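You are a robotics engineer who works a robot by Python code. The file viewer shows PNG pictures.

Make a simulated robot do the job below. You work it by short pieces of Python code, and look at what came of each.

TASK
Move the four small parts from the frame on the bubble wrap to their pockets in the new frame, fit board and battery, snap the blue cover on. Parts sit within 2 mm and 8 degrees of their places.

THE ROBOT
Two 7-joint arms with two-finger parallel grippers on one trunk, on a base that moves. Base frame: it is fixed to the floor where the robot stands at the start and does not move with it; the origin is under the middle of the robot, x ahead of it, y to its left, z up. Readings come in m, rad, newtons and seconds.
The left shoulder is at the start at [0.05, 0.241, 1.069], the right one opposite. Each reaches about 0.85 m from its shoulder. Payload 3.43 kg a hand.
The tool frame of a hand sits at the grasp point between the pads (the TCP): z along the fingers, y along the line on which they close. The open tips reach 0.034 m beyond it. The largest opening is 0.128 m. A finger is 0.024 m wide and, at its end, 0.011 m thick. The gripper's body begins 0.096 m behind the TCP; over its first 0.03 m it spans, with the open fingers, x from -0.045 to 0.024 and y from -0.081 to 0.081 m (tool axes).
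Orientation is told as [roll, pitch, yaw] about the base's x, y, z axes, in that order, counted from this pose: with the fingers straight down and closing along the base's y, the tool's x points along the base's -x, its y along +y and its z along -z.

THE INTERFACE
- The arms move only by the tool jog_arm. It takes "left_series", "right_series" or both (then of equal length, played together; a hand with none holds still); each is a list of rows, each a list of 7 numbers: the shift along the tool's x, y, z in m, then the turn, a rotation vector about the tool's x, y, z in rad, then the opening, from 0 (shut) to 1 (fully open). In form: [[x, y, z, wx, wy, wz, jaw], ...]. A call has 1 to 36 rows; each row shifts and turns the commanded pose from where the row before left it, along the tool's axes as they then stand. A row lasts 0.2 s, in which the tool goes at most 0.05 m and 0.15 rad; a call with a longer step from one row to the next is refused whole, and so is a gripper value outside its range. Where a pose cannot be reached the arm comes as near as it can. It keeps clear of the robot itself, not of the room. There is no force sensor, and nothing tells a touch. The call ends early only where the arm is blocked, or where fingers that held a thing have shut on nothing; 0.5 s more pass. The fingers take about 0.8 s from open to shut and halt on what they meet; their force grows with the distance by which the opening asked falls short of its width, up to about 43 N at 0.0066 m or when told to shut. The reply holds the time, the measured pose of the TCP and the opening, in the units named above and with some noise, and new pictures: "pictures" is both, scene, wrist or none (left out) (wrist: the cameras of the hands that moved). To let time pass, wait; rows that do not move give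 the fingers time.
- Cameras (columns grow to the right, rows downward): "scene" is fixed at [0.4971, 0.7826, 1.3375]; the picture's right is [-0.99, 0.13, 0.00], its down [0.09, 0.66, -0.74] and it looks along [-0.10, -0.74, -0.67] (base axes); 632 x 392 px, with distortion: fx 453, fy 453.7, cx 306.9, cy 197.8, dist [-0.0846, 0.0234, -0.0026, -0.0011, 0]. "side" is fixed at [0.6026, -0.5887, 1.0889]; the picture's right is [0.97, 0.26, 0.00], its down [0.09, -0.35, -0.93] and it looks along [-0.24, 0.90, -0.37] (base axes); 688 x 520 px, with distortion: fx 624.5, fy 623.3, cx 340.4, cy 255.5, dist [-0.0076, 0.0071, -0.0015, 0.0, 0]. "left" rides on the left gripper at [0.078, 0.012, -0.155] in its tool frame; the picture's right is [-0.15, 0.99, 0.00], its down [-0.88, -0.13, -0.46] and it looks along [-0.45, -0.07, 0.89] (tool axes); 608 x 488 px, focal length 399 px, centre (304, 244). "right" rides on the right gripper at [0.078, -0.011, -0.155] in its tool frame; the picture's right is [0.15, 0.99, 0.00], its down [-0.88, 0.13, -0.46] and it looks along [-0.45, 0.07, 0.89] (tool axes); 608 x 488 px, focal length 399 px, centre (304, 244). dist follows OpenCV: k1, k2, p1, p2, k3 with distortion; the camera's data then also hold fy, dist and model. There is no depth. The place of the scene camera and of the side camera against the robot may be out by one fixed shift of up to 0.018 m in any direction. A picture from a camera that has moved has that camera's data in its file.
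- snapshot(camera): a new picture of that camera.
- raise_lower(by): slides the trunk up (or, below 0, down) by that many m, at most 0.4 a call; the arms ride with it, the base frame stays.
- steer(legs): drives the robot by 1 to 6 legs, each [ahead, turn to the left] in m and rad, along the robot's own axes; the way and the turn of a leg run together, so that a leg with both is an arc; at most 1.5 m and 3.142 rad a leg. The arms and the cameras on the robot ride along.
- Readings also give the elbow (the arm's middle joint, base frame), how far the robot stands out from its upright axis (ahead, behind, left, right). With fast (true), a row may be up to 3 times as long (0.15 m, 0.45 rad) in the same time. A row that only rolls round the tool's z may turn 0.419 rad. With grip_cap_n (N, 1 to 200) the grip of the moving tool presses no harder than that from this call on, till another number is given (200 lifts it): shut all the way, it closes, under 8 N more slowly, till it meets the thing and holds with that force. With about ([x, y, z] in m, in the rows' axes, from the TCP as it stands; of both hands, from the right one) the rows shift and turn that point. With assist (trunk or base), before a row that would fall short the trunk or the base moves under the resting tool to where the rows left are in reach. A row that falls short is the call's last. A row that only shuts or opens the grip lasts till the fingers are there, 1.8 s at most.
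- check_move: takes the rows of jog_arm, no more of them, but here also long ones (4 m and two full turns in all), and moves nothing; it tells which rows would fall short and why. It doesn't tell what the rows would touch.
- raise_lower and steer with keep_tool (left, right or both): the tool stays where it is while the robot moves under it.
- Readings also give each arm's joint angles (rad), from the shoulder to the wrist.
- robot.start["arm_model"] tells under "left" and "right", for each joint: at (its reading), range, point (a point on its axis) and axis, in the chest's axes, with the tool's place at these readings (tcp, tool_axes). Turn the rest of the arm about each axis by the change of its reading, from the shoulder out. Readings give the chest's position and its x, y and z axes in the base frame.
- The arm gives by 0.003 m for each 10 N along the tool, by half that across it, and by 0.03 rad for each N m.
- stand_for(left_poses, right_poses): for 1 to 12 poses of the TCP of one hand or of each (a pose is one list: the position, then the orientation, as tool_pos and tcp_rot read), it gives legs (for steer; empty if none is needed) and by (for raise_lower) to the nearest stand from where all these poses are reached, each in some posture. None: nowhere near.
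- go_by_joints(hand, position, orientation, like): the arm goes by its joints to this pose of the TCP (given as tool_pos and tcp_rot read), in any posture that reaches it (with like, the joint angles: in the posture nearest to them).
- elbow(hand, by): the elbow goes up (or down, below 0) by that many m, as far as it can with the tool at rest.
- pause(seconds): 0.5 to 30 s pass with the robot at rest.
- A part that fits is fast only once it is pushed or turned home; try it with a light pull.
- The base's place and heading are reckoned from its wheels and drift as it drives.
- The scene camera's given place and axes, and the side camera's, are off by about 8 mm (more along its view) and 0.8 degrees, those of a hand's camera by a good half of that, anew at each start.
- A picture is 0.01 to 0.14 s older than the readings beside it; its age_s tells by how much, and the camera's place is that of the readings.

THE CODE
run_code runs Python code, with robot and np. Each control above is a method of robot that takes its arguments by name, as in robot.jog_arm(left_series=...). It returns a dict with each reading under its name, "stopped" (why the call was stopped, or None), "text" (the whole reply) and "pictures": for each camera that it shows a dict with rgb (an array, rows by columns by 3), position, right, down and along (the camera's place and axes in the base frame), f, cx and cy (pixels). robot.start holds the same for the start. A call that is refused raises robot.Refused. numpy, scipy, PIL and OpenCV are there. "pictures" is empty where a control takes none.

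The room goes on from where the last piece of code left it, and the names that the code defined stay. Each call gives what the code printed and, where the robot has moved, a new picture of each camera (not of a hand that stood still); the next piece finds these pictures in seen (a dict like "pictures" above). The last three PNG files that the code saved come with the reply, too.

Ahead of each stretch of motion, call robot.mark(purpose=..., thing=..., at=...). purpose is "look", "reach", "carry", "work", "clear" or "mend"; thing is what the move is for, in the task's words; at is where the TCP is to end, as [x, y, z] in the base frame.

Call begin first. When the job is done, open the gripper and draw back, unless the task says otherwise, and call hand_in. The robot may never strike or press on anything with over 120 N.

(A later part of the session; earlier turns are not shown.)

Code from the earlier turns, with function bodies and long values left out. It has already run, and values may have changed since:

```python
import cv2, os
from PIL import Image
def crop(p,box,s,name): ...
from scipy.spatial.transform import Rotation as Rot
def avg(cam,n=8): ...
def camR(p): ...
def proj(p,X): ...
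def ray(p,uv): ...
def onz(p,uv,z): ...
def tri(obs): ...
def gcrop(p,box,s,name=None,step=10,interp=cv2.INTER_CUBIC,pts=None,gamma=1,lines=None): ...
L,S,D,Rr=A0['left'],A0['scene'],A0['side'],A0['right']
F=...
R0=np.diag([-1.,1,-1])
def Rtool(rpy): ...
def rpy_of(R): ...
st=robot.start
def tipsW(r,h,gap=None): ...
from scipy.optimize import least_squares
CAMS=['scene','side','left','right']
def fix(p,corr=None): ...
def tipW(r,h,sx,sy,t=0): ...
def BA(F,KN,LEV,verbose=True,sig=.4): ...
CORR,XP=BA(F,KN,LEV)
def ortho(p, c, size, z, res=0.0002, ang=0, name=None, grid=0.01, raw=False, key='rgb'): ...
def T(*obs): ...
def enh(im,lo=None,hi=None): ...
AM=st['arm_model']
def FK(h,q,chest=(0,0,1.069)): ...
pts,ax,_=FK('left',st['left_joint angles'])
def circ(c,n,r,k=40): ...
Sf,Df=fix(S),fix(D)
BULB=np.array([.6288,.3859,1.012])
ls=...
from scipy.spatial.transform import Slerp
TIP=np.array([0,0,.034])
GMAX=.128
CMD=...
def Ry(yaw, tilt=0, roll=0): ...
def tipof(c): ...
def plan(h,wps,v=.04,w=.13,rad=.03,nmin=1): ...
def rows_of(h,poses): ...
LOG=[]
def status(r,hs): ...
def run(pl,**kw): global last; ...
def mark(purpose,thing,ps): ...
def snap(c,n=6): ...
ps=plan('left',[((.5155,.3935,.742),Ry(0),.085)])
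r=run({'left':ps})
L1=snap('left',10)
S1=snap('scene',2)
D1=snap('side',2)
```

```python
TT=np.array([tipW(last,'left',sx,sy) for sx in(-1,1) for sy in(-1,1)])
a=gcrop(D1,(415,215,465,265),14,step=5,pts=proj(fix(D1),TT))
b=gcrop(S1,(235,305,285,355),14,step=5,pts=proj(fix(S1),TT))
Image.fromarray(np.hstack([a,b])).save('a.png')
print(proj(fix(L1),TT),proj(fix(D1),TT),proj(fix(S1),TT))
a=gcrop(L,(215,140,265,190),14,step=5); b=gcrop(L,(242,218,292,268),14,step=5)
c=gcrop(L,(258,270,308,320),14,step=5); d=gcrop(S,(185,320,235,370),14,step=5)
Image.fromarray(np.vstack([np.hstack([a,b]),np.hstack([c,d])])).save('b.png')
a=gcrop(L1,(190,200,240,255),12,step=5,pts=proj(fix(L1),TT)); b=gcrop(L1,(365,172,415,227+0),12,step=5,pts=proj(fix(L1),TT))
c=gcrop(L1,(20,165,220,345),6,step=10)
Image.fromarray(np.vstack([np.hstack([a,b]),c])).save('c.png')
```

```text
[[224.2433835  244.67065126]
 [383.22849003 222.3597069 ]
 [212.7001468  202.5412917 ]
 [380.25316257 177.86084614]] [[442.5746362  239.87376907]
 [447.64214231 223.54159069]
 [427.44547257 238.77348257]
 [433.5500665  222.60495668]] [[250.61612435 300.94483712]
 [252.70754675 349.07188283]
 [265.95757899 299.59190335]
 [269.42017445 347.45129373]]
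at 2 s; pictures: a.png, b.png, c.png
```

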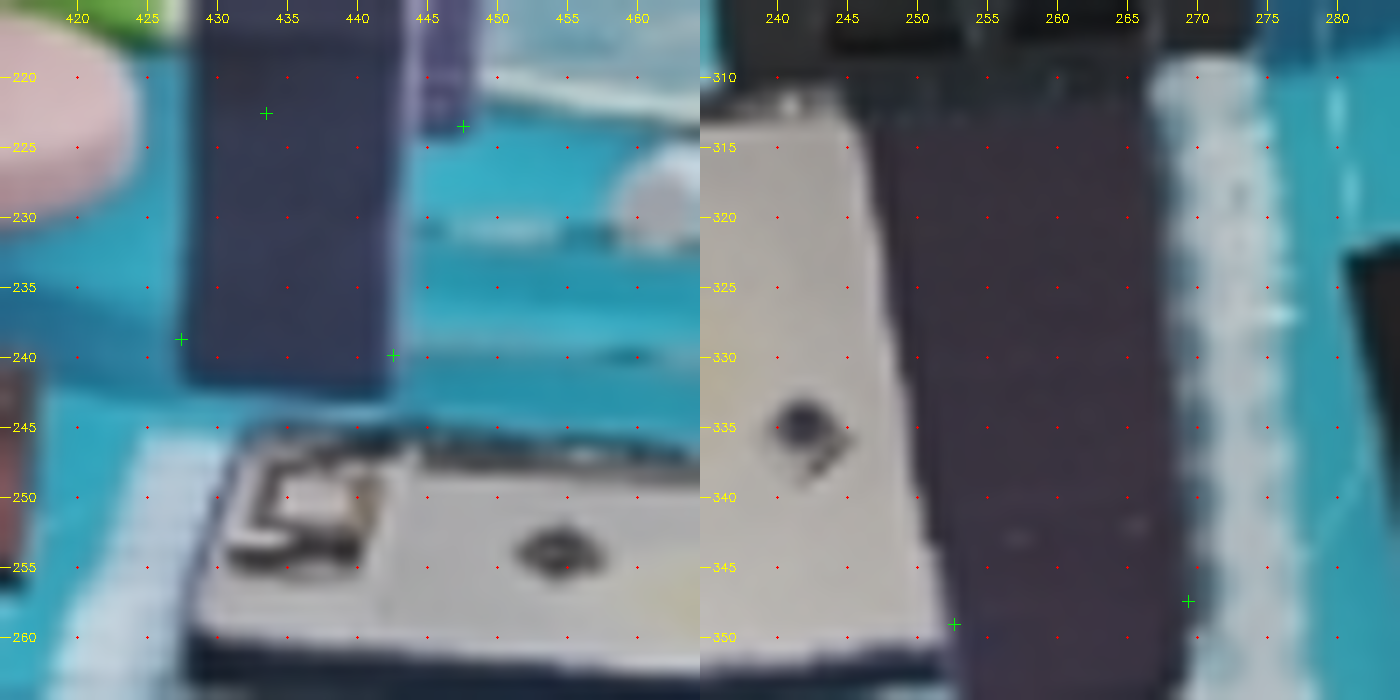

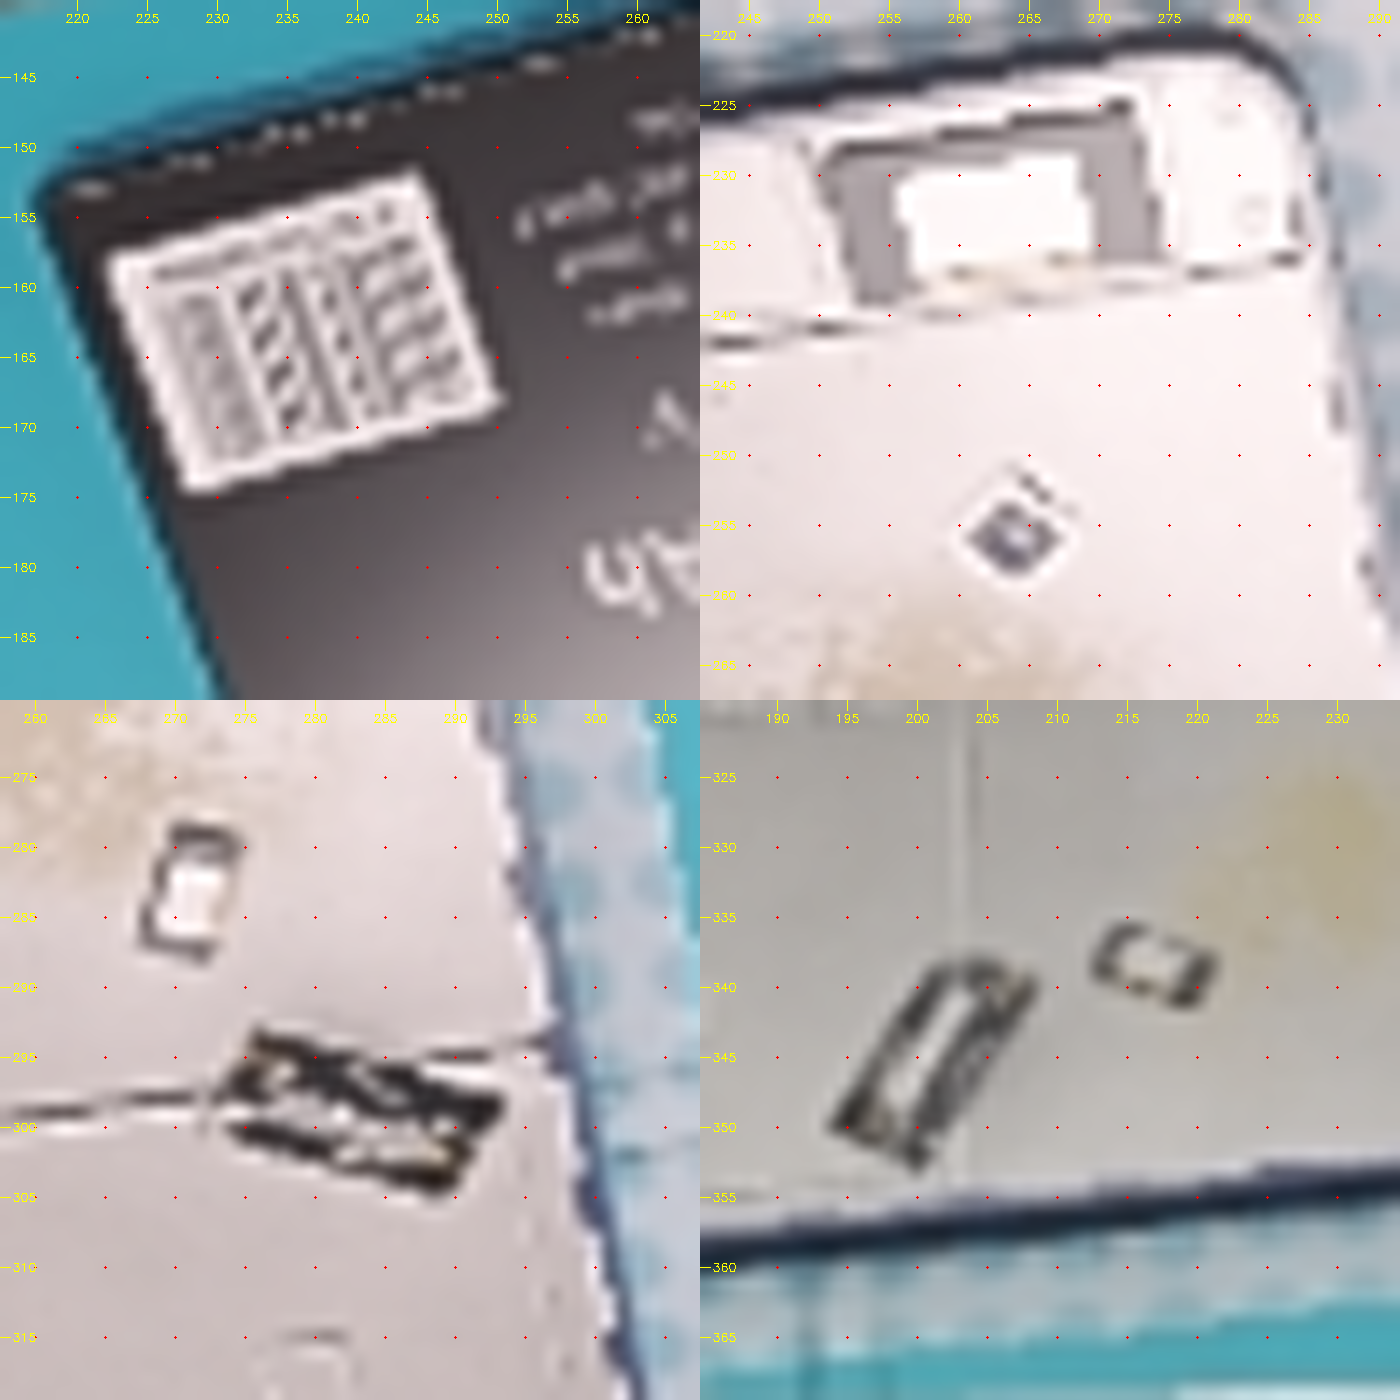

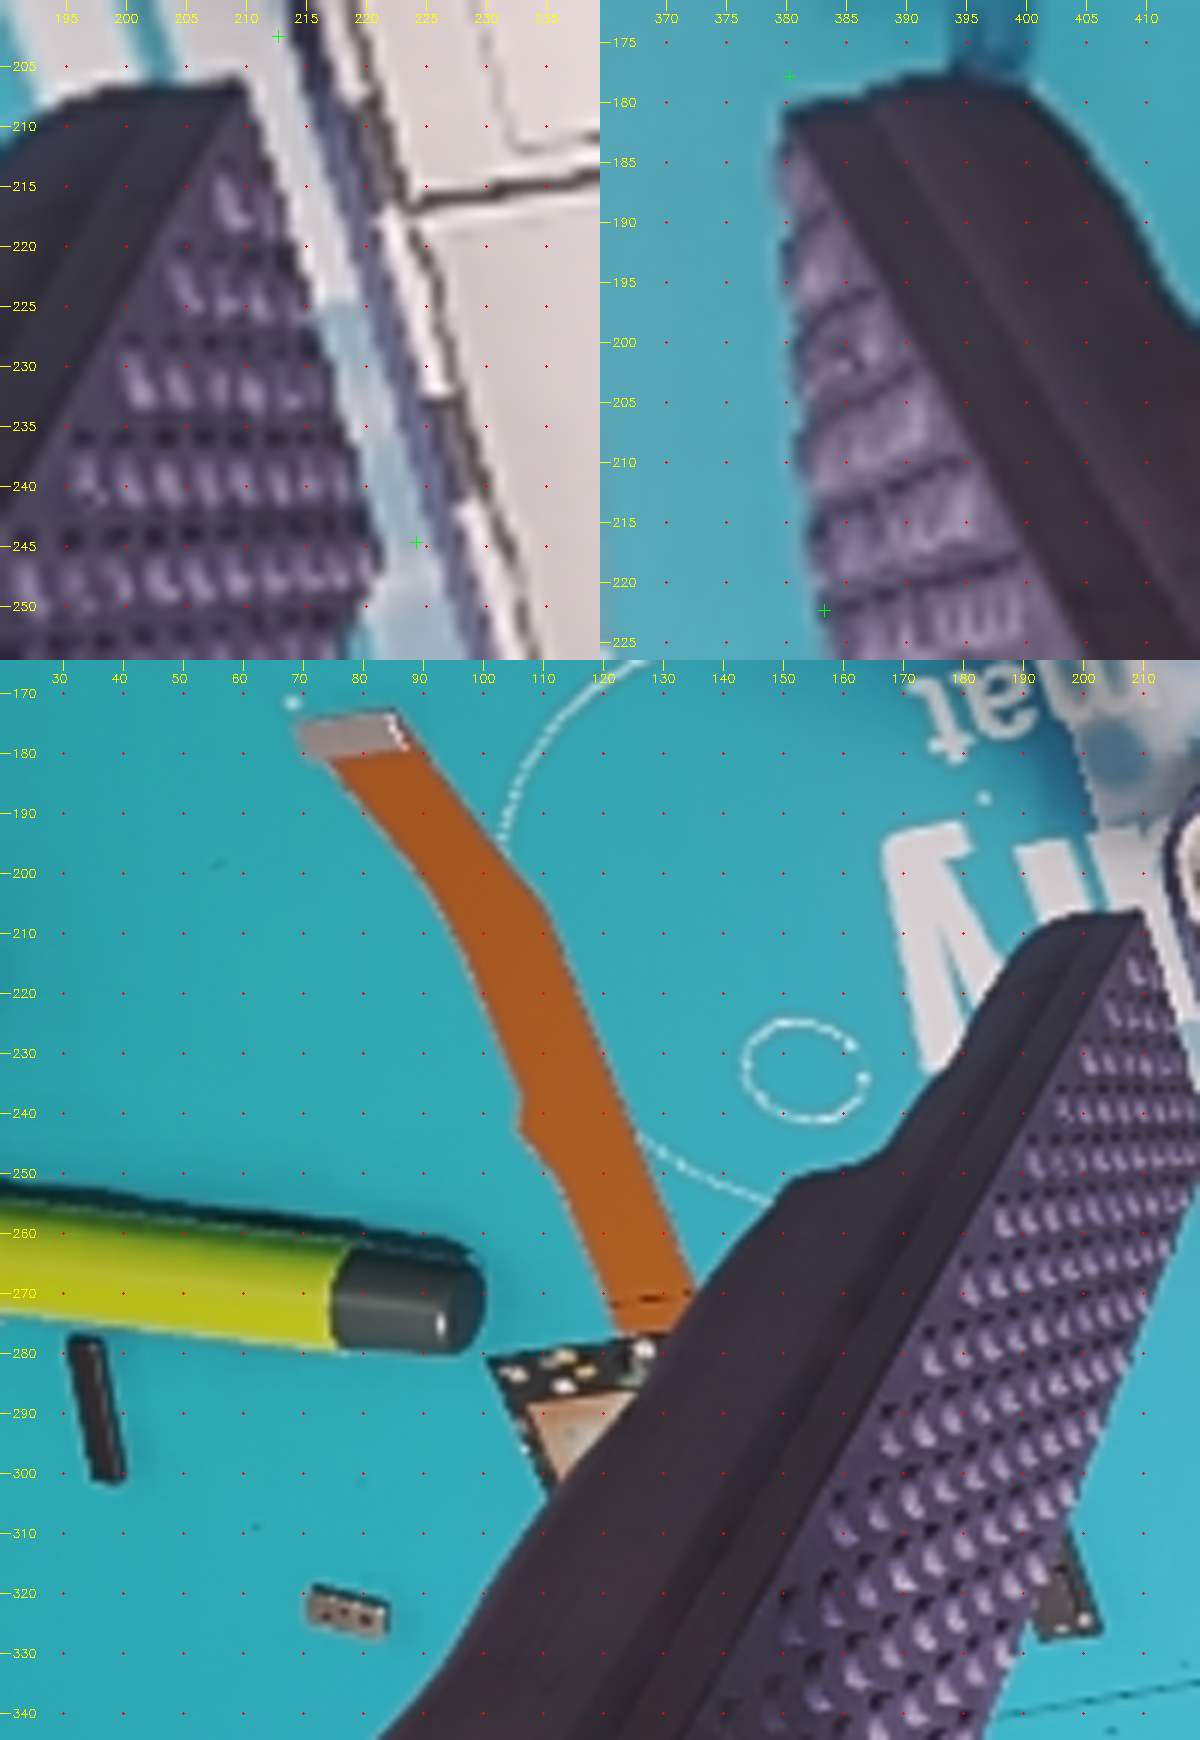

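```python
def intool(p,r,h):
    R=Rtool(r[h+'_tcp_rot']); return np.round(R.T@(p['position']-np.array(r[h+'_tool_pos'])),4),np.round(camR(p)@R,4)
print(*intool(L,st,'left'));print(*intool(L1,last,'left'));print(*intool(seen['left'],last,'left'));print(*intool(Rr,st,'right'))
R1=snap('right',2);print(*intool(R1,last,'right'))
for rr in (st,last):
    pts,_,Rt=FK('left',rr['left_joint angles']); print(pts[-1],rpy_of(Rt),rr['left_tool_pos'],rr['left_tcp_rot'])
```

```text
[ 0.0789  0.0131 -0.1545] [[-0.1477  0.989  -0.0003]
 [-0.8809 -0.1317 -0.4547]
 [-0.4498 -0.0669  0.8906]]
[ 0.078   0.0116 -0.1546] [[-0.1454  0.9894 -0.0015]
 [-0.8804 -0.1301 -0.4561]
 [-0.4514 -0.065   0.8899]]
[ 0.078   0.0116 -0.1546] [[-0.1454  0.9894 -0.0015]
 [-0.8804 -0.1301 -0.4561]
 [-0.4514 -0.065   0.8899]]
[ 0.0783 -0.0125 -0.156 ] [[ 0.1474  0.9891  0.0003]
 [-0.88    0.1313 -0.4564]
 [-0.4515  0.067   0.8898]]
[ 0.0783 -0.0125 -0.1559] [[ 0.1474  0.9891  0.0003]
 [-0.8801  0.1313 -0.4563]
 [-0.4513  0.067   0.8898]]
[0.40977734 0.45221896 0.95898391] [ 0.00041511 -0.0000062  -0.00046769] [0.4099, 0.4519, 0.9581] [-0.001, 0.0, 0.002]
[0.51488867 0.39378302 0.77556333] [ 0.00225183 -0.00146201 -0.00123827] [0.515, 0.3936, 0.7761] [0.001, -0.005, -0.001]
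at 2 s; pictures: none, as the robot has not moved
```

```python
def nommount(h):
    s=1 if h=='left' else -1
    R=np.array([[-.1465*s,.9892,0],[-.8802,-.1304*s,-.4563],[-.4514,-.0668*s,.8898]]);U,_,Vt=np.linalg.svd(R)
    return np.array([.078,.0115*s,-.155]),U@Vt
NOM={h:nommount(h) for h in('left','right')}
def setview(p,r):
    h=p['cam']; p['read']=r
    if h not in NOM: return p
    t,Rm=NOM[h]; Rc=camR(p).T@Rm; pc=np.array(p['position'])-Rc@t
    Rr_=Rtool(r[h+'_tcp_rot']); pr=np.array(r[h+'_tool_pos'])
    p['tp']=(pc+pr)/2; p['tR']=Rot.from_matrix([Rc,Rr_]).mean().as_matrix(); p['dv']=np.zeros(6); p['pc']=pc;p['pr']=pr;p['Rc']=Rc;p['Rr']=Rr_; p['gap']=r[h+'_finger_gap']
    return p
def toolpose(p,dv=None):
    dv=p['dv'] if dv is None else dv
    return p['tp']+dv[:3],Rot.from_rotvec(dv[3:]).as_matrix()@p['tR']
def mount(h,corr=None):
    c=(CORR if corr is None else corr)[h]; t,Rm=NOM[h]
    return t+Rm.T@c[:3],Rot.from_rotvec(c[3:]).as_matrix()@Rm
def fix(p,corr=None,dv=None):
    q={k:p[k] for k in('f','cx','cy','fy','dist','rgb','cam') if k in p}
    if p['cam'] in NOM:
        tp,tR=toolpose(p,dv); t,Rm=mount(p['cam'],corr); q['position']=tp+tR@t; R2=Rm@tR.T
    else:
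        c=(CORR if corr is None else corr)[p['cam']]; R=camR(p); R2=Rot.from_rotvec(c[3:]).as_matrix()@R; q['position']=np.array(p['position'])+R.T@c[:3]
    q['right'],q['down'],q['along']=R2; q['R']=R2
    return q
def camR(p):
    if 'R' in p: return p['R']
    R=np.array([p['right'],p['down'],p['along']],float); U,_,Vt=np.linalg.svd(R); return U@Vt
def toolcam(h,corr=None):
    t,Rm=mount(h,corr); return dict(position=t,R=Rm,f=399.,cx=304.,cy=244.)
setview(L,st);setview(Rr,st);setview(L1,last)
def snap(c,n=6):
    q=avg(c,n); q['cam']=c; q['cmd']={h:dict(CMD[h]) for h in CMD}; del q['all']; return setview(q,last)
VIEWS=[L,Rr,L1]
# finger corners: (picture, view of the hand, sx, sy, uv)
FC=[(L,L,-1,-1,(181.0,251.7)),(L,L,1,-1,(168.0,212.2)),(L,L,1,1,(424.3,174.0)),(L,L,-1,1,(425,218.5)),
(Rr,Rr,1,-1,(177.0,156.2)),(Rr,Rr,-1,1,(432.5,237.5)),(Rr,Rr,1,1,(446,195.2)),
(D,Rr,1,1,(286.6,81.8)),(D,Rr,-1,1,(305.8,82.3)),(D,Rr,-1,-1,(266,96.3)),(D,L,-1,1,(397.3,107.2)),(D,L,-1,-1,(383.8,119)),(S,L,-1,-1,(325.5,231.5)),
(L1,L1,1,-1,(209.9,205.8)),(L1,L1,-1,-1,(221.5,246.5)),(L1,L1,1,1,(379.3,180.5)),(D1,L1,-1,1,(448.3,224.3))]
F['batt_a'].append((L1,(208.8,18.5)));F['batt_c'].append((L1,(381.3,105.5)));F['batt_d'].append((L1,(250.3,142.7)))
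F['circle'].append((L1,(153.6,232.9)));F['wrap1'].append((L1,(355.7,137.5)));F['cam'][0]=(L,(264.0,256.0));F['cam'].append((L1,(298.7,237.7)))
F['ear']=[(L,(271.2,283.8)),(S,(216.8,338.0)),(L1,(309.3,289.4))];F['bit'].append((L1,(77.3,323.6)))
F['lab1']=[(L,(221.8,157.7)),(L1,(219.5,28.2))];F['lab2']=[(L,(244.4,151.6)),(L1,(266.9,12.9))];F['lab3']=[(L,(250.6,168.7)),(L1,(278,53.2))];F['lab4']=[(L,(227.7,175.0)),(L1,(232.4,67.2))]
F['speck']=[(L,(187.5,159)),(L1,(148,33.6))]
F['spk']=[(L,(262.7,232.9)),(L1,(298.2,192.1)),(S,(261.2,335.7)),(D,(436.9,250.0))]
F['spk1']=[(L,(252.7,239.4)),(L1,(278.7,205.6))];F['spk2']=[(L,(274.7,236.3)),(L1,(321.6,199.2))]
F['sb1']=[(L,(275.5,293.6)),(L1,(316.6,306.6)),(S,(208.8,339.2))]
F['sb2']=[(L,(293.8,298)),(L1,(348.8,315.4)),(S,(200.4,353))]
F['sb3']=[(L,(289.7,305.2)),(L1,(340.2,326.8)),(S,(193.4,350.2))]
F['sb4']=[(L,(271.6,300.3)),(L1,(308.9,318)),(S,(202.0,336.8))]
LEV=[['batt_a','batt_b','batt_c','batt_d','lab1','lab2','lab3','lab4'],['wrap1','wrap2','wrap3'],['white','gold','or1','or2'],['circle','speck'],['spk','spk1','spk2']]
FG=np.zeros(3)
def cornerT(sx,sy,gap,fg=None):
    fg=FG if fg is None else fg
    return np.array([sx*(.012+fg[0]),sy*(gap/2+fg[1]),.034+fg[2]])
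def BA(verbose=True,sig=.35,show=None):
    global CORR,FG,XP
    names=list(F); X0=np.array([tri([(fix(p),uv) for p,uv in F[k]])[0] for k in names]); ix={k:i for i,k in enumerate(names)}; nv=len(VIEWS); vi={id(p):i for i,p in enumerate(VIEWS)}
    pics={}
    for k in names:
        for p,uv in F[k]: pics.setdefault(id(p),[p,[],[]]); pics[id(p)][1].append(ix[k]); pics[id(p)][2].append(uv)
    def unpack(v): return {c:v[6*i:6*i+6] for i,c in enumerate(CAMS)}, v[24:27], v[27:27+7*nv].reshape(-1,7), v[27+7*nv:].reshape(-1,3)
    def res(v):
        corr,fg,dvs,X=unpack(v); out=[]; cache={}
        def fx(p):
            if id(p) not in cache: cache[id(p)]=fix(p,corr,dvs[vi[id(p)],:6] if id(p) in vi else None)
            return cache[id(p)]
        for p,ii,uv in pics.values(): out.append(((proj(fx(p),X[ii])-np.array(uv))/sig).ravel())
        for g in LEV:
            z=X[[ix[k] for k in g],2]; out.append((z-z.mean())/.0001)
        for p,vw,sx,sy,uv in FC:
            d=dvs[vi[id(vw)]]; tp,tR=toolpose(vw,d[:6]); out.append((proj(fx(p),tp+tR@cornerT(sx,sy,vw['gap']+d[6],fg))-uv)/.45)
        for c in CAMS:
            s=(.012,.014) if c in('scene','side') else (.005,.007); out+=[corr[c][:3]/s[0],corr[c][3:]/s[1]]
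        out+=[fg/[.0004,.0005,.0003],(dvs/np.array([.0005]*3+[.0013]*3+[.0004])).ravel()]
        return np.concatenate(out)
    v0=np.r_[np.concatenate([CORR[c] for c in CAMS]),FG,np.concatenate([np.r_[p['dv'],0] for p in VIEWS]),X0.ravel()]
    s=least_squares(res,v0,x_scale=.001,loss='soft_l1',f_scale=2)
    CORR,FG,dvs,X=unpack(s.x); sd=np.sqrt(np.diag(np.linalg.inv(s.jac.T@s.jac))); sds=unpack(sd)
    for p,d in zip(VIEWS,dvs): p['dv']=d[:6].copy(); p['dg']=d[6]
    XP=dict(zip(names,X))
    if verbose:
        for c in CAMS: print(c,np.round(CORR[c]*1e3,1),np.round(sds[0][c]*1e3,1))
        print('FG',np.round(FG*1e3,2))
        for p,d in zip(VIEWS,dvs): print('dv',np.round(d*1e3,2),'cam-read /2',np.round((p['pc']-p['pr'])*500,2),np.round(Rot.from_matrix(p['Rc']@p['Rr'].T).as_rotvec()*500,2))
        for i,(k,x) in enumerate(zip(names,X)):
            if show is None or k in show: print(k,np.round(x,4),np.round(sds[3][i]*1e3,1),[list(np.round(proj(fix(p),x)-uv,1)) for p,uv in F[k]])
        o=[]
        for p,vw,sx,sy,uv in FC:
            tp,tR=toolpose(vw); o.append(list(np.round(proj(fix(p),tp+tR@cornerT(sx,sy,vw['gap']+vw['dg']))-uv,1)))
        print(o)
BA()
```

```text
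scene [-0.7 -3.4  8.1 -0.7 -3.4 11. ] [2.1 2.2 1.7 2.9 2.7 2.3]
side [ 2.4  6.9  0.6 -0.7 -5.6 -9.9] [1.5 1.6 2.5 1.6 1.6 1.9]
left [ 3.3 -1.4  0.7  0.5 -0.9 -6. ] [0.6 0.5 0.8 2.4 2.5 1.3]
right [-4.1  6.   9.8 -1.  -3.  -2.3] [0.5 0.5 1.  2.3 2.2 1.6]
FG [-0.26  0.5  -0.02]
dv [-0.04 -0.01  0.41  0.52 -0.51 -0.36 -0.06] cam-read /2 [-0.58  0.8  -0.32] [ 0.28  0.87 -0.59]
dv [ 0.19  0.14  0.07  0.29  0.09 -0.17 -0.05] cam-read /2 [-0.12 -0.49  0.52] [-0.11 -0.09  0.46]
dv [-0.16 -0.11 -0.47 -0.51  0.49  0.2   0.26] cam-read /2 [-0.02  0.19 -0.22] [0.73 0.04 0.56]
batt_a [0.421  0.3651 0.7056] [0.5 0.4 0.8] [[-0.6, 0.3], [0.0, -0.1], [-0.1, 0.1], [0.5, 0.2], [0.1, -0.1]]
batt_b [0.4122 0.438  0.7056] [0.5 0.5 0.8] [[-0.2, -0.2], [0.2, 0.0], [0.1, -0.1], [0.1, 0.5]]
batt_c [0.4743 0.4454 0.7056] [0.5 0.5 0.8] [[0.5, -0.1], [0.1, -0.0], [0.1, -0.1], [-0.1, -0.2], [-0.2, 0.0]]
batt_d [0.4828 0.3723 0.7056] [0.5 0.5 0.8] [[0.1, 0.3], [-0.1, 0.0], [0.0, -0.0], [-1.1, -0.0], [0.2, -0.4]]
circle [0.5301 0.2991 0.7014] [0.6 0.5 0.9] [[-0.0, 0.0], [0.1, 0.3], [-0.1, -0.0], [-0.0, 0.1]]
wrap1 [0.49   0.4307 0.7025] [0.5 0.5 0.9] [[-0.1, -0.2], [0.4, -0.1], [0.0, -0.1], [0.1, -0.0], [0.0, 0.3]]
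wrap2 [0.6805 0.4323 0.7026] [0.9 0.7 0.9] [[-0.0, -0.1], [-0.1, 0.1], [0.0, 0.2]]
wrap3 [0.6821 0.3384 0.7025] [0.8 0.6 0.9] [[0.1, 0.2], [-0.0, -0.1], [-0.2, 0.2], [0.1, -0.0]]
cam [0.5443 0.3896 0.7079] [0.6 0.5 0.9] [[-0.0, -0.1], [0.1, 0.0], [0.3, -0.1], [-0.0, -0.0]]
ear [0.5832 0.3906 0.7079] [0.8 0.5 1.2] [[-0.1, 0.1], [-0.1, -0.0], [0.1, -0.1]]
white [0.4797 0.1496 0.7052] [0.6 0.6 0.9] [[-0.2, 0.0], [0.1, 0.1], [0.3, -0.3], [0.0, -0.1]]
gold [0.4876 0.2074 0.7052] [0.6 0.6 0.9] [[-0.1, -0.0], [-0.0, -0.0], [0.3, -0.0], [0.1, -0.2]]
or1 [0.4445 0.1215 0.7052] [0.6 0.6 0.9] [[0.3, -0.1], [0.1, -0.3], [-0.2, 0.2], [-0.1, 0.2]]
or2 [0.5047 0.1094 0.7052] [0.7 0.7 0.9] [[0.1, -0.1], [0.1, 0.3], [-0.0, -0.0], [-0.3, 0.1]]
bcam [0.5742 0.3008 0.7049] [0.7 0.6 1. ] [[-0.1, 0.1], [-0.1, 0.1], [0.1, -0.1]]
bit [0.5898 0.2234 0.7029] [0.7 0.6 0.9] [[-0.2, 0.1], [0.1, 0.0], [0.2, -0.4], [-0.1, 0.0]]
lab1 [0.4258 0.3691 0.7056] [0.5 0.4 0.8] [[0.2, 0.1], [-0.1, -0.1]]
lab2 [0.423  0.3934 0.7056] [0.5 0.4 0.8] [[0.1, -0.0], [-0.1, 0.0]]
lab3 [0.4412 0.3956 0.7056] [0.5 0.4 0.8] [[-0.2, -0.3], [0.1, 0.1]]
lab4 [0.444  0.3712 0.7056] [0.5 0.5 0.8] [[0.5, -0.5], [-0.2, 0.2]]
speck [0.4225 0.3323 0.7014] [0.5 0.5 0.9] [[0.0, -0.0], [-0.0, 0.0]]
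spk [0.5146 0.3942 0.7089] [0.6 0.5 0.9] [[-0.0, -0.1], [0.1, 0.0], [-0.1, -0.3], [-0.1, 0.1]]
spk1 [0.5211 0.3814 0.7089] [0.6 0.5 0.9] [[-0.0, 0.1], [0.0, -0.0]]
spk2 [0.521  0.4069 0.7089] [0.6 0.5 0.9] [[0.2, 0.0], [-0.1, -0.0]]
sb1 [0.5949 0.3938 0.7119] [0.8 0.5 1.1] [[-0.2, -0.1], [0.1, -0.0], [-0.1, -0.1]]
sb2 [0.6073 0.4143 0.7092] [0.8 0.6 1.1] [[0.0, 0.5], [0.0, -0.3], [-0.1, -0.2]]
sb3 [0.6184 0.4073 0.7068] [0.8 0.6 1.1] [[0.1, 0.2], [-0.0, -0.1], [-0.0, -0.1]]
sb4 [0.6058 0.3869 0.709 ] [0.8 0.5 1.2] [[-0.0, -0.1], [0.0, 0.1], [0.0, 0.1]]
[[0.3, 0.4], [-0.2, -0.3], [0.1, 0.3], [0.1, -0.3], [-0.0, 0.3], [-0.3, 0.2], [0.3, -0.5], [0.2, 0.0], [0.2, -0.1], [-0.4, 0.1], [-0.1, 0.1], [-0.3, -0.2], [-0.1, 0.4], [0.1, -0.1], [-0.1, 0.1], [-0.2, 0.4], [-0.6, 0.1]]
at 2 s; pictures: none, as the robot has not moved
```

```python
def toolplane(p,x,yr,zr,res=.0001):
    y=np.arange(yr[0],yr[1],res); z=np.arange(zr[0],zr[1],res); Y,Z=np.meshgrid(y,z)
    m=proj(toolcam(p['cam']),np.stack([np.full_like(Y,x),Y,Z],-1)).astype(np.float32)
    im=cv2.remap(p['rgb'],m[...,0],m[...,1],cv2.INTER_CUBIC); im=(255*(im/255.)**.55).astype(np.uint8)
    for yy in np.arange(np.ceil(yr[0]*200)/200,yr[1],.005):
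        X=int((yy-yr[0])/res); cv2.putText(im,str(round(yy*1e3)),(X-10,12),0,.4,(255,255,0),1)
        for zz in np.arange(.034,zr[0],-.005): cv2.circle(im,(X,int((zz-zr[0])/res)),1,(255,0,0),-1)
    return im
Image.fromarray(np.hstack([toolplane(L,.012,(-.085,-.055),(-.03,.04)),toolplane(L,.012,(.055,.085),(-.03,.04)),toolplane(L1,.012,(-.063,-.033),(-.03,.04)),toolplane(L1,.012,(.033,.063),(-.03,.04))])).save('a.png')
im=ortho(L1,(.515,.382),(.04,.085),.7089,.00006,grid=.005); im=(255*(im/255.)**2.5).astype(np.uint8); Image.fromarray(im).save('b.png')
```

```text
at 2 s; pictures: a.png, b.png
```

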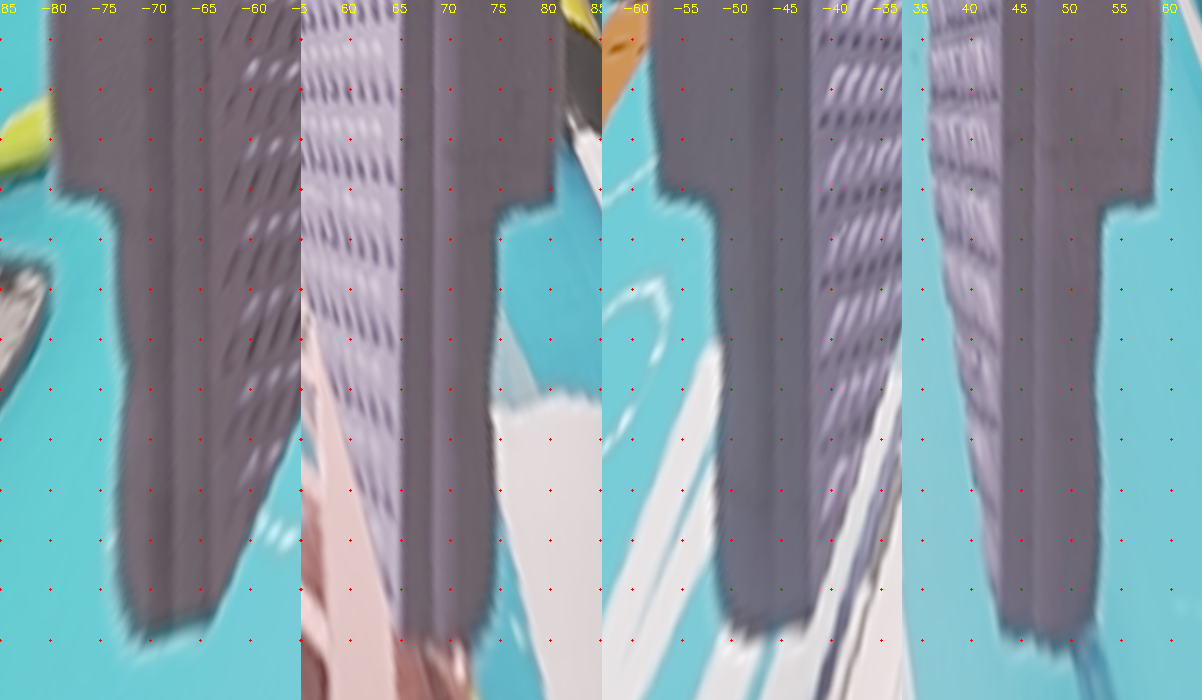

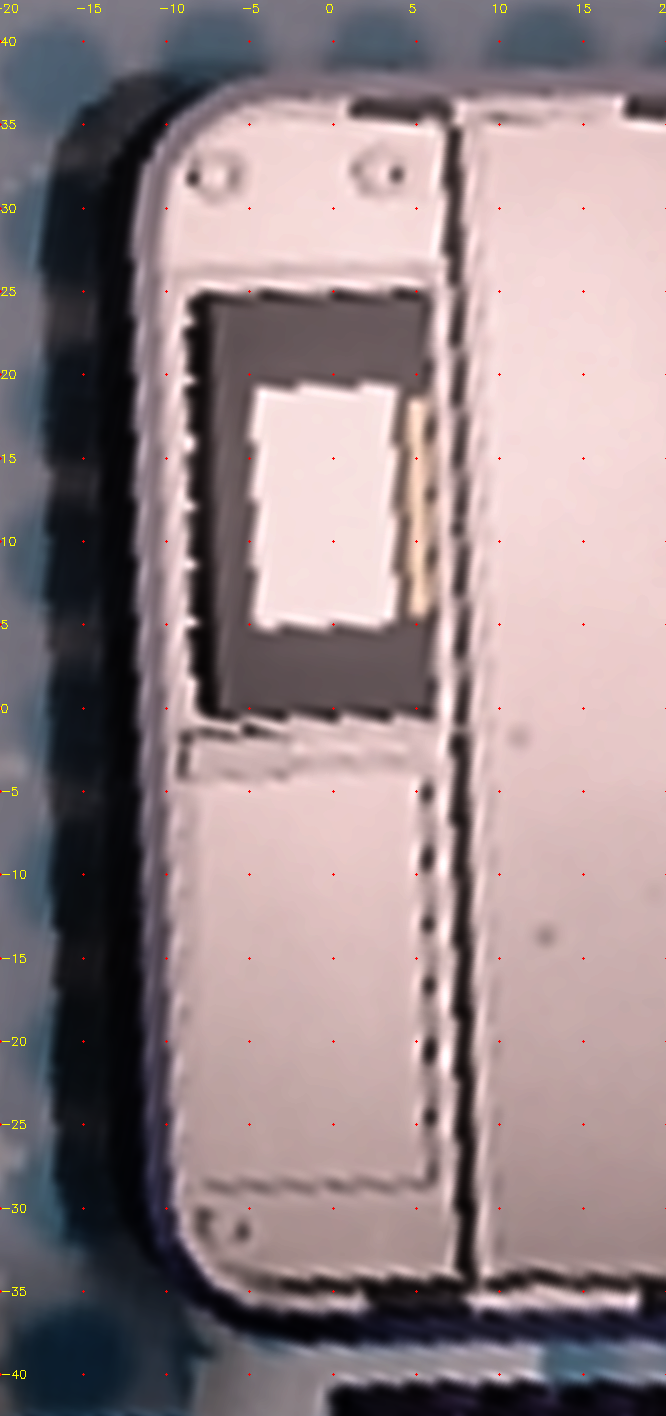

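```python
try:
    import matplotlib; matplotlib.use('Agg'); import matplotlib.pyplot as plt; print('mpl')
except Exception as e: print(e)
def pixuv(p,c,ang,z):
    h,w=p['rgb'].shape[:2]; uv=np.stack(np.meshgrid(np.arange(w),np.arange(h)),-1).astype(float)
    X=onz(fix(p),uv,z); dx,dy=X[...,0]-c[0],X[...,1]-c[1]; ca,sa=np.cos(ang),np.sin(ang)
    return (ca*dx+sa*dy)*1e3,(-sa*dx+ca*dy)*1e3
def prof(p,c,ang,z,ur,vr,axis,W=1400,H=230,label=''):
    U,V=pixuv(p,c,ang,z); m=(U>ur[0])&(U<ur[1])&(V>vr[0])&(V<vr[1]); t=(U if axis=='u' else V)[m]; val=p['rgbf'][m]; r=ur if axis=='u' else vr
    im=np.full((H,W,3),255,np.uint8); stp=1 if r[1]-r[0]<45 else 5
    for k in range(int(np.ceil(r[0]/stp))*stp,int(r[1])+1,stp):
        X=int((k-r[0])/(r[1]-r[0])*W); cv2.line(im,(X,0),(X,H),(220,220,220),1); cv2.putText(im,str(k),(X-10,H-3),0,.35,(0,0,0),1)
    for ti,v in zip(t,val):
        for ch,col in((0,(255,0,0)),(2,(0,0,255))): cv2.circle(im,(int((ti-r[0])/(r[1]-r[0])*W),int(H-15-v[ch]/255*(H-20))),1,col,-1)
    q=fix(p); d=np.array(c)-q['position'][:2]; e=np.array([np.cos(ang),np.sin(ang)]) if axis=='u' else np.array([-np.sin(ang),np.cos(ang)])
    k=[(d@e+x*1e-3)/(q['position'][2]-z) for x in r]
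    cv2.putText(im,f'{label} k={k[0]:.3f}..{k[1]:.3f}',(5,14),0,.45,(0,120,0),1)
    return im
OC=(.5875,.3825);OA=np.radians(.7)
ims=[prof(L1,OC,OA,.709,(-92,-60),(0,3.5),'u',label='L1 speaker'),prof(L1,OC,OA,.709,(-92,-60),(-26,-8),'u',label='L1 subpocket'),prof(L1,OC,OA,.709,(5,35),(-28,-2),'u',label='L1 rib'),
prof(L1,OC,OA,.709,(-55,10),(-45,-25),'v',label='L1 -v wall'),prof(L1,OC,OA,.709,(-55,10),(25,45),'v',label='L1 +v wall'),prof(L,OC,OA,.709,(66,92),(-20,22),'u',label='L top wall')]
Image.fromarray(np.vstack(ims)).save('a.png')
ims=[prof(S,OC,OA,.709,(-55,10),(-50,-20),'v',label='S -v wall'),prof(S,OC,OA,.709,(-55,10),(25,55),'v',label='S +v wall'),prof(D,OC,OA,.709,(-55,10),(-70,-20),'v',label='D -v wall'),prof(D,OC,OA,.709,(-30,-12),(10,55),'v',label='D +v wall'),prof(D,OC,OA,.709,(-76,-69),(-25,55),'v',label='D speaker'),prof(S,OC,OA,.709,(-76,-69),(-10,50),'v',label='S speaker')]
Image.fromarray(np.vstack(ims)).save('b.png')
```

```text
No module named 'matplotlib'
at 2 s; pictures: a.png, b.png
```

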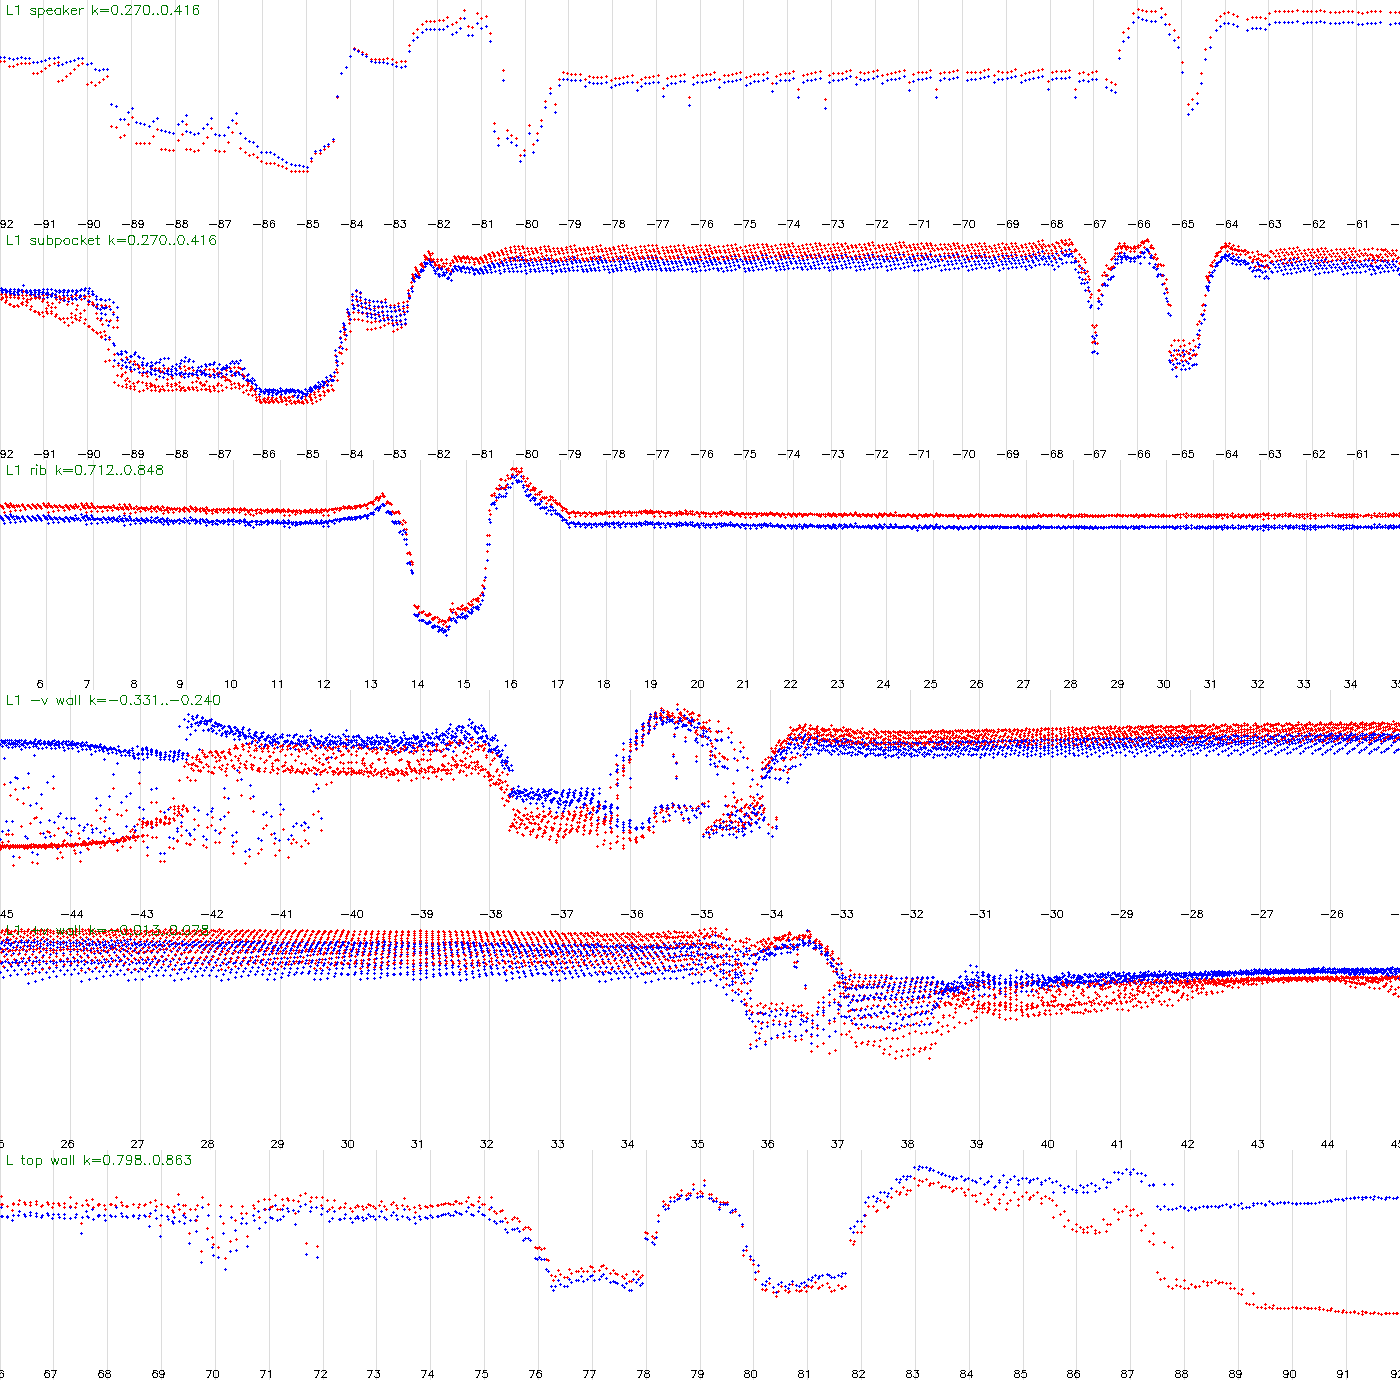

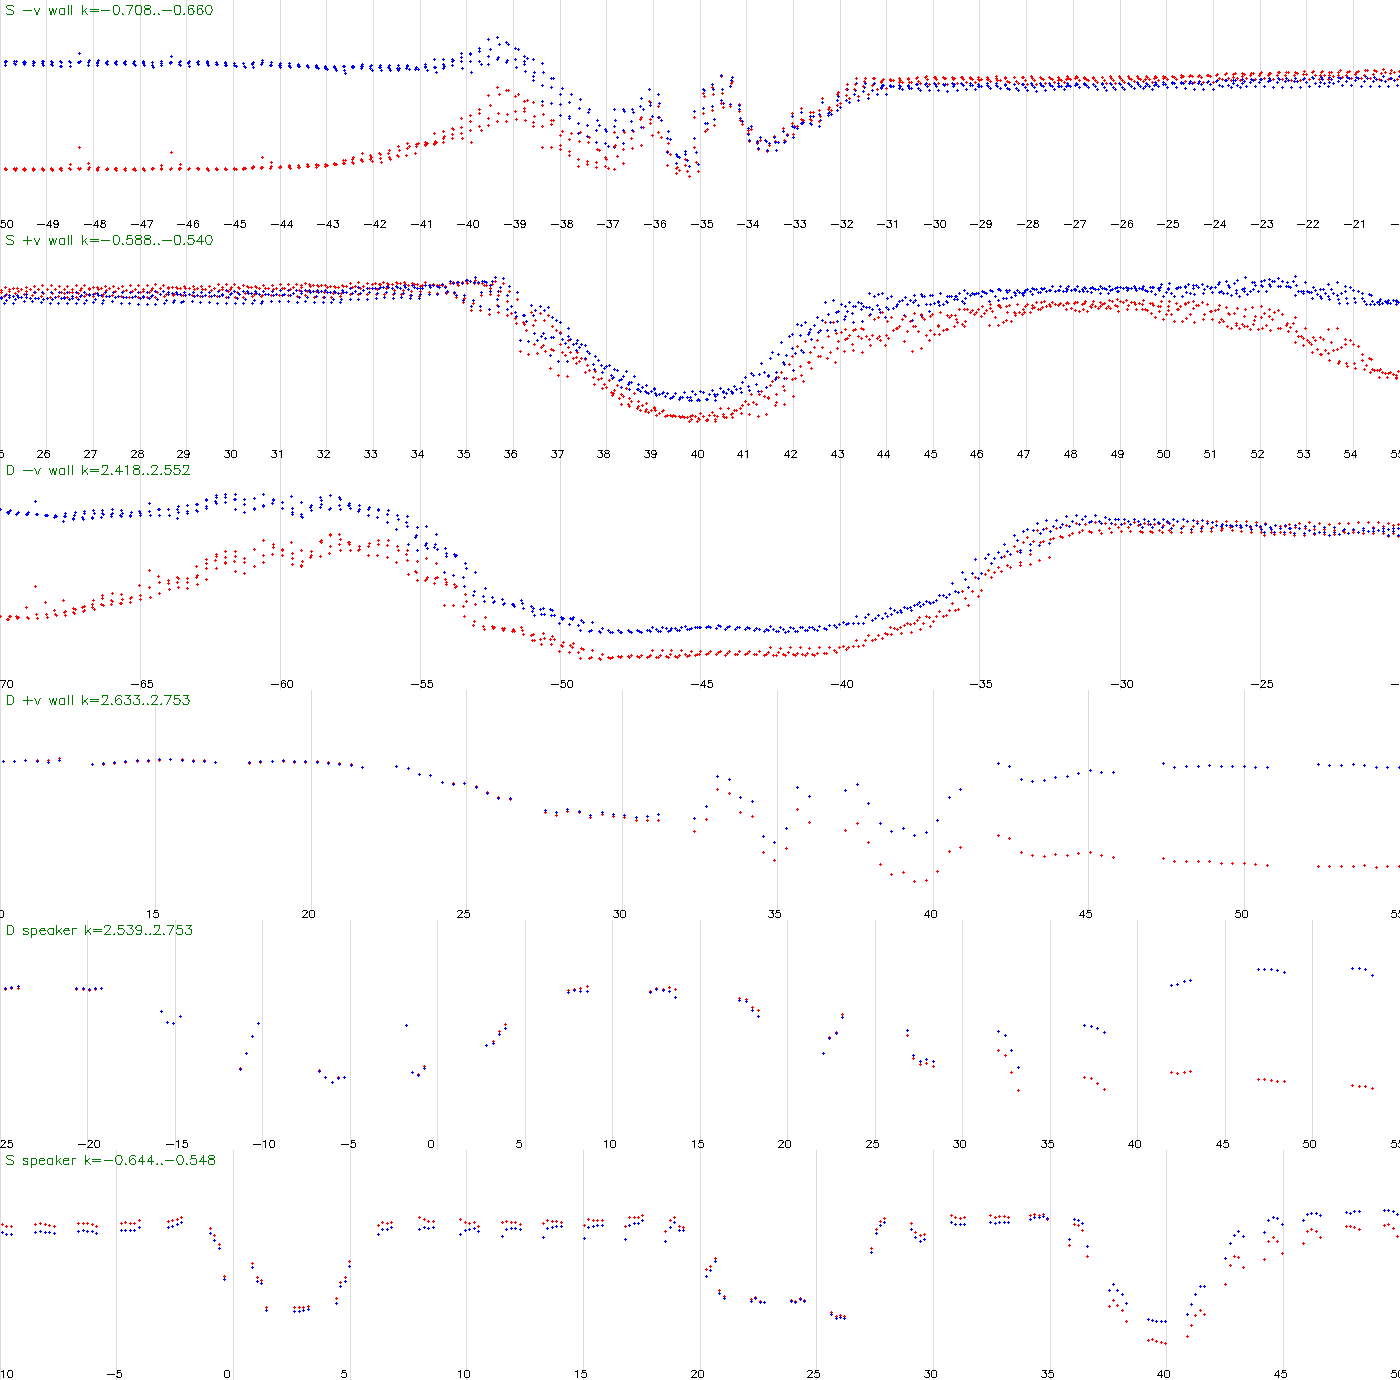

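```python
def rect(p,px,z):
    X=onz(fix(p),np.array(px,float),z); c=X.mean(0); e1=(X[1]-X[0]+X[2]-X[3])/2; e2=(X[2]-X[1]+X[3]-X[0])/2
    print('c',np.round(c,4),'e1',round(np.linalg.norm(e1)*1e3,1),round(np.degrees(np.arctan2(e1[1],e1[0])),1),'e2',round(np.linalg.norm(e2)*1e3,1),round(np.degrees(np.arctan2(e2[1],e2[0])),1)); return c
rect(L1,[(291.2,238.0),(298.5,231.3),(306.3,237.4),(299.3,243.9)],.708)
rect(L1,[(289,238.2),(298.4,229.7),(308.7,237.2),(299.3,245.8)],.708)
rect(L1,[(307.2,279.9),(317.2,282.4),(311.4,297.7),(301.9,295.1)],.7077)
a=ortho(L1,(.5443,.3896),(.024,.024),.708,.00004,ang=np.radians(-46),grid=.002)
b=ortho(L1,(.5828,.3906),(.024,.024),.7077,.00004,ang=np.radians(-26),grid=.002)
Image.fromarray(np.hstack([a,b])).save('a.png')
BULB=np.array([.6288,.3859,1.014])
def lampclear(ps):
    out=[]
    for p,R,g in ps:
        S_=[((0,0,-.236),.040),((0,0,-.18),.038),((-.03,0,-.13),.03),((.085,.012,-.165),.028),((0,.05,-.125),.036),((0,-.05,-.125),.036)]
        d=[]
        for c,r_ in S_:
            x=p+R@np.array(c); b=BULB.copy(); b[2]=max(b[2],x[2]); d.append(np.linalg.norm(x-b)-r_-.038)
        out.append(min(d))
    return np.round(np.array(out)*1e3)
def tipfor(pt,R,xo=0,yo=0,zo=0):
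    # tip-centre position that puts the tool point (xo,yo,tip+zo) at pt
    return np.array(pt,float)-R@np.array([xo,yo,zo])
Rg=Ry(-46); ps=plan('left',[(tipfor((.5443,.3896,.722),Rg,-.004),Rg,.017),(tipfor((.5443,.3896,.7125),Rg,-.004),Rg,.017)],w=.2)
print(len(ps),lampclear(ps),np.round(rows_of('left',ps),3))
```

```text
c [0.5443 0.3897 0.708 ] e1 6.4 126.9 e2 6.4 40.9
c [0.5444 0.3897 0.708 ] e1 8.3 126.5 e2 8.2 41.7
c [0.583  0.3907 0.7077] e1 6.8 63.7 e2 12.6 -25.3
7 [34. 29. 25. 18. 14. 13. 15.] [[-0.002 -0.     0.001 -0.    -0.     0.06   0.625]
 [-0.004  0.     0.003 -0.    -0.     0.134  0.536]
 [-0.005  0.001  0.004 -0.    -0.     0.164  0.427]
 [-0.007  0.002  0.006 -0.    -0.     0.164  0.319]
 [-0.005  0.002  0.006 -0.    -0.     0.164  0.21 ]
 [-0.001  0.001  0.003 -0.    -0.     0.117  0.133]
 [-0.     0.     0.005  0.     0.     0.     0.133]]
at 2 s; pictures: a.png
```

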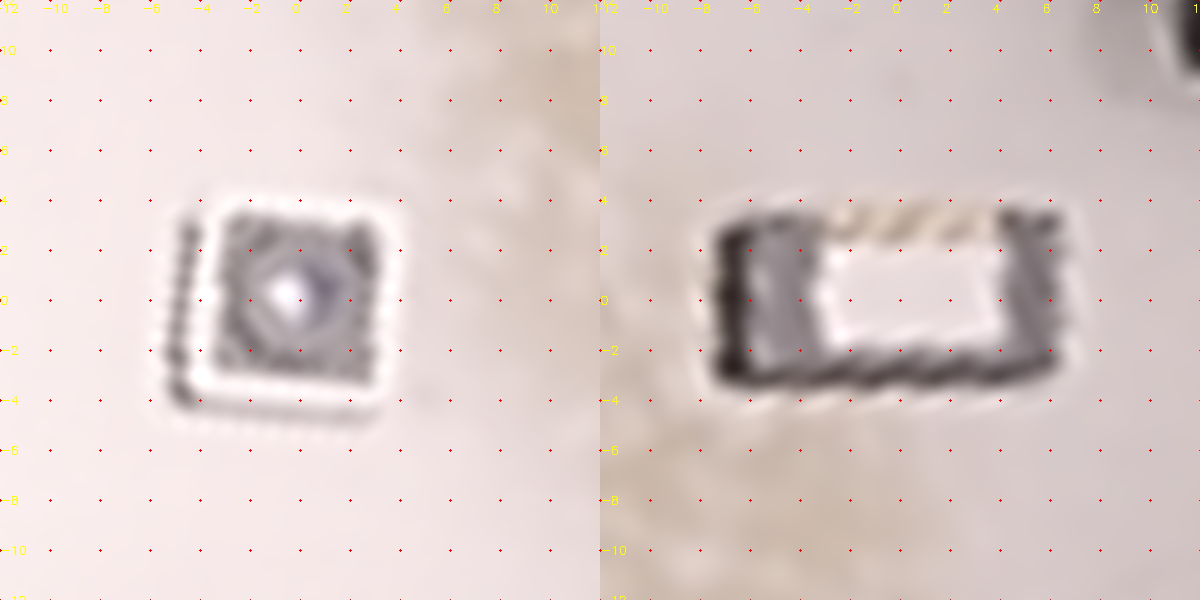

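```python
Rg=Ry(39.5,4); PC=np.array([.5443,.3897])
ps=plan('left',[(tipfor((*PC,.722),Rg,.005),Rg,.015),(tipfor((*PC,.7125),Rg,.005),Rg,.015)],w=.14)
print(len(ps),lampclear(ps),robot.check_move(left_series=rows_of('left',ps))['text'])
mark('reach','small part (camera module)',ps)
r=run({'left':ps}); print(r['left_joint angles'],r['chest position'])
L2=snap('left',8); D2=snap('side',3); S2=snap('scene',3)
def fcorn(v,gap=None):
    tp,tR=toolpose(v); g=v['gap'] if gap is None else gap
    return np.array([tp+tR@cornerT(sx,sy,g) for sx in(-1,1) for sy in(-1,1)])
gcrop(L2,(255,160,345,260),11,'a.png',step=5,pts=proj(fix(L2),np.vstack([fcorn(L2),XP['cam']])))
gcrop(L2,(0,0,608,380),2.5,'b.png',step=20,pts=proj(fix(L2),np.array(list(XP.values()))))
gcrop(D2,(425,225,495,275),16,'c.png',step=5,pts=proj(fix(D2),fcorn(L2)))
print(proj(fix(L2),np.vstack([fcorn(L2),XP['cam']])))
```

```text
8 [35. 33. 30. 26. 22. 20. 21. 22.] every row is in reach
left t 4.3 tip cmd [0.5481 0.3929 0.7128] read-cmd mm [-0.1  0.4  0. ] rot err deg [-0.17 -0.15  0.13] gap 0.0152 stopped None
[-1.157, 2.503, 0.447, 1.293, 2.192, -0.876, 0.951] [-0.0005, 0.0003, 1.0689]
[[285.42598923 237.63288414]
 [316.01922447 233.37003536]
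 [277.29168041 195.8113565 ]
 [309.48488484 191.09314352]
 [295.26692323 202.4688777 ]]
at 4 s; pictures: scene, left, side, a.png, b.png, c.png
```

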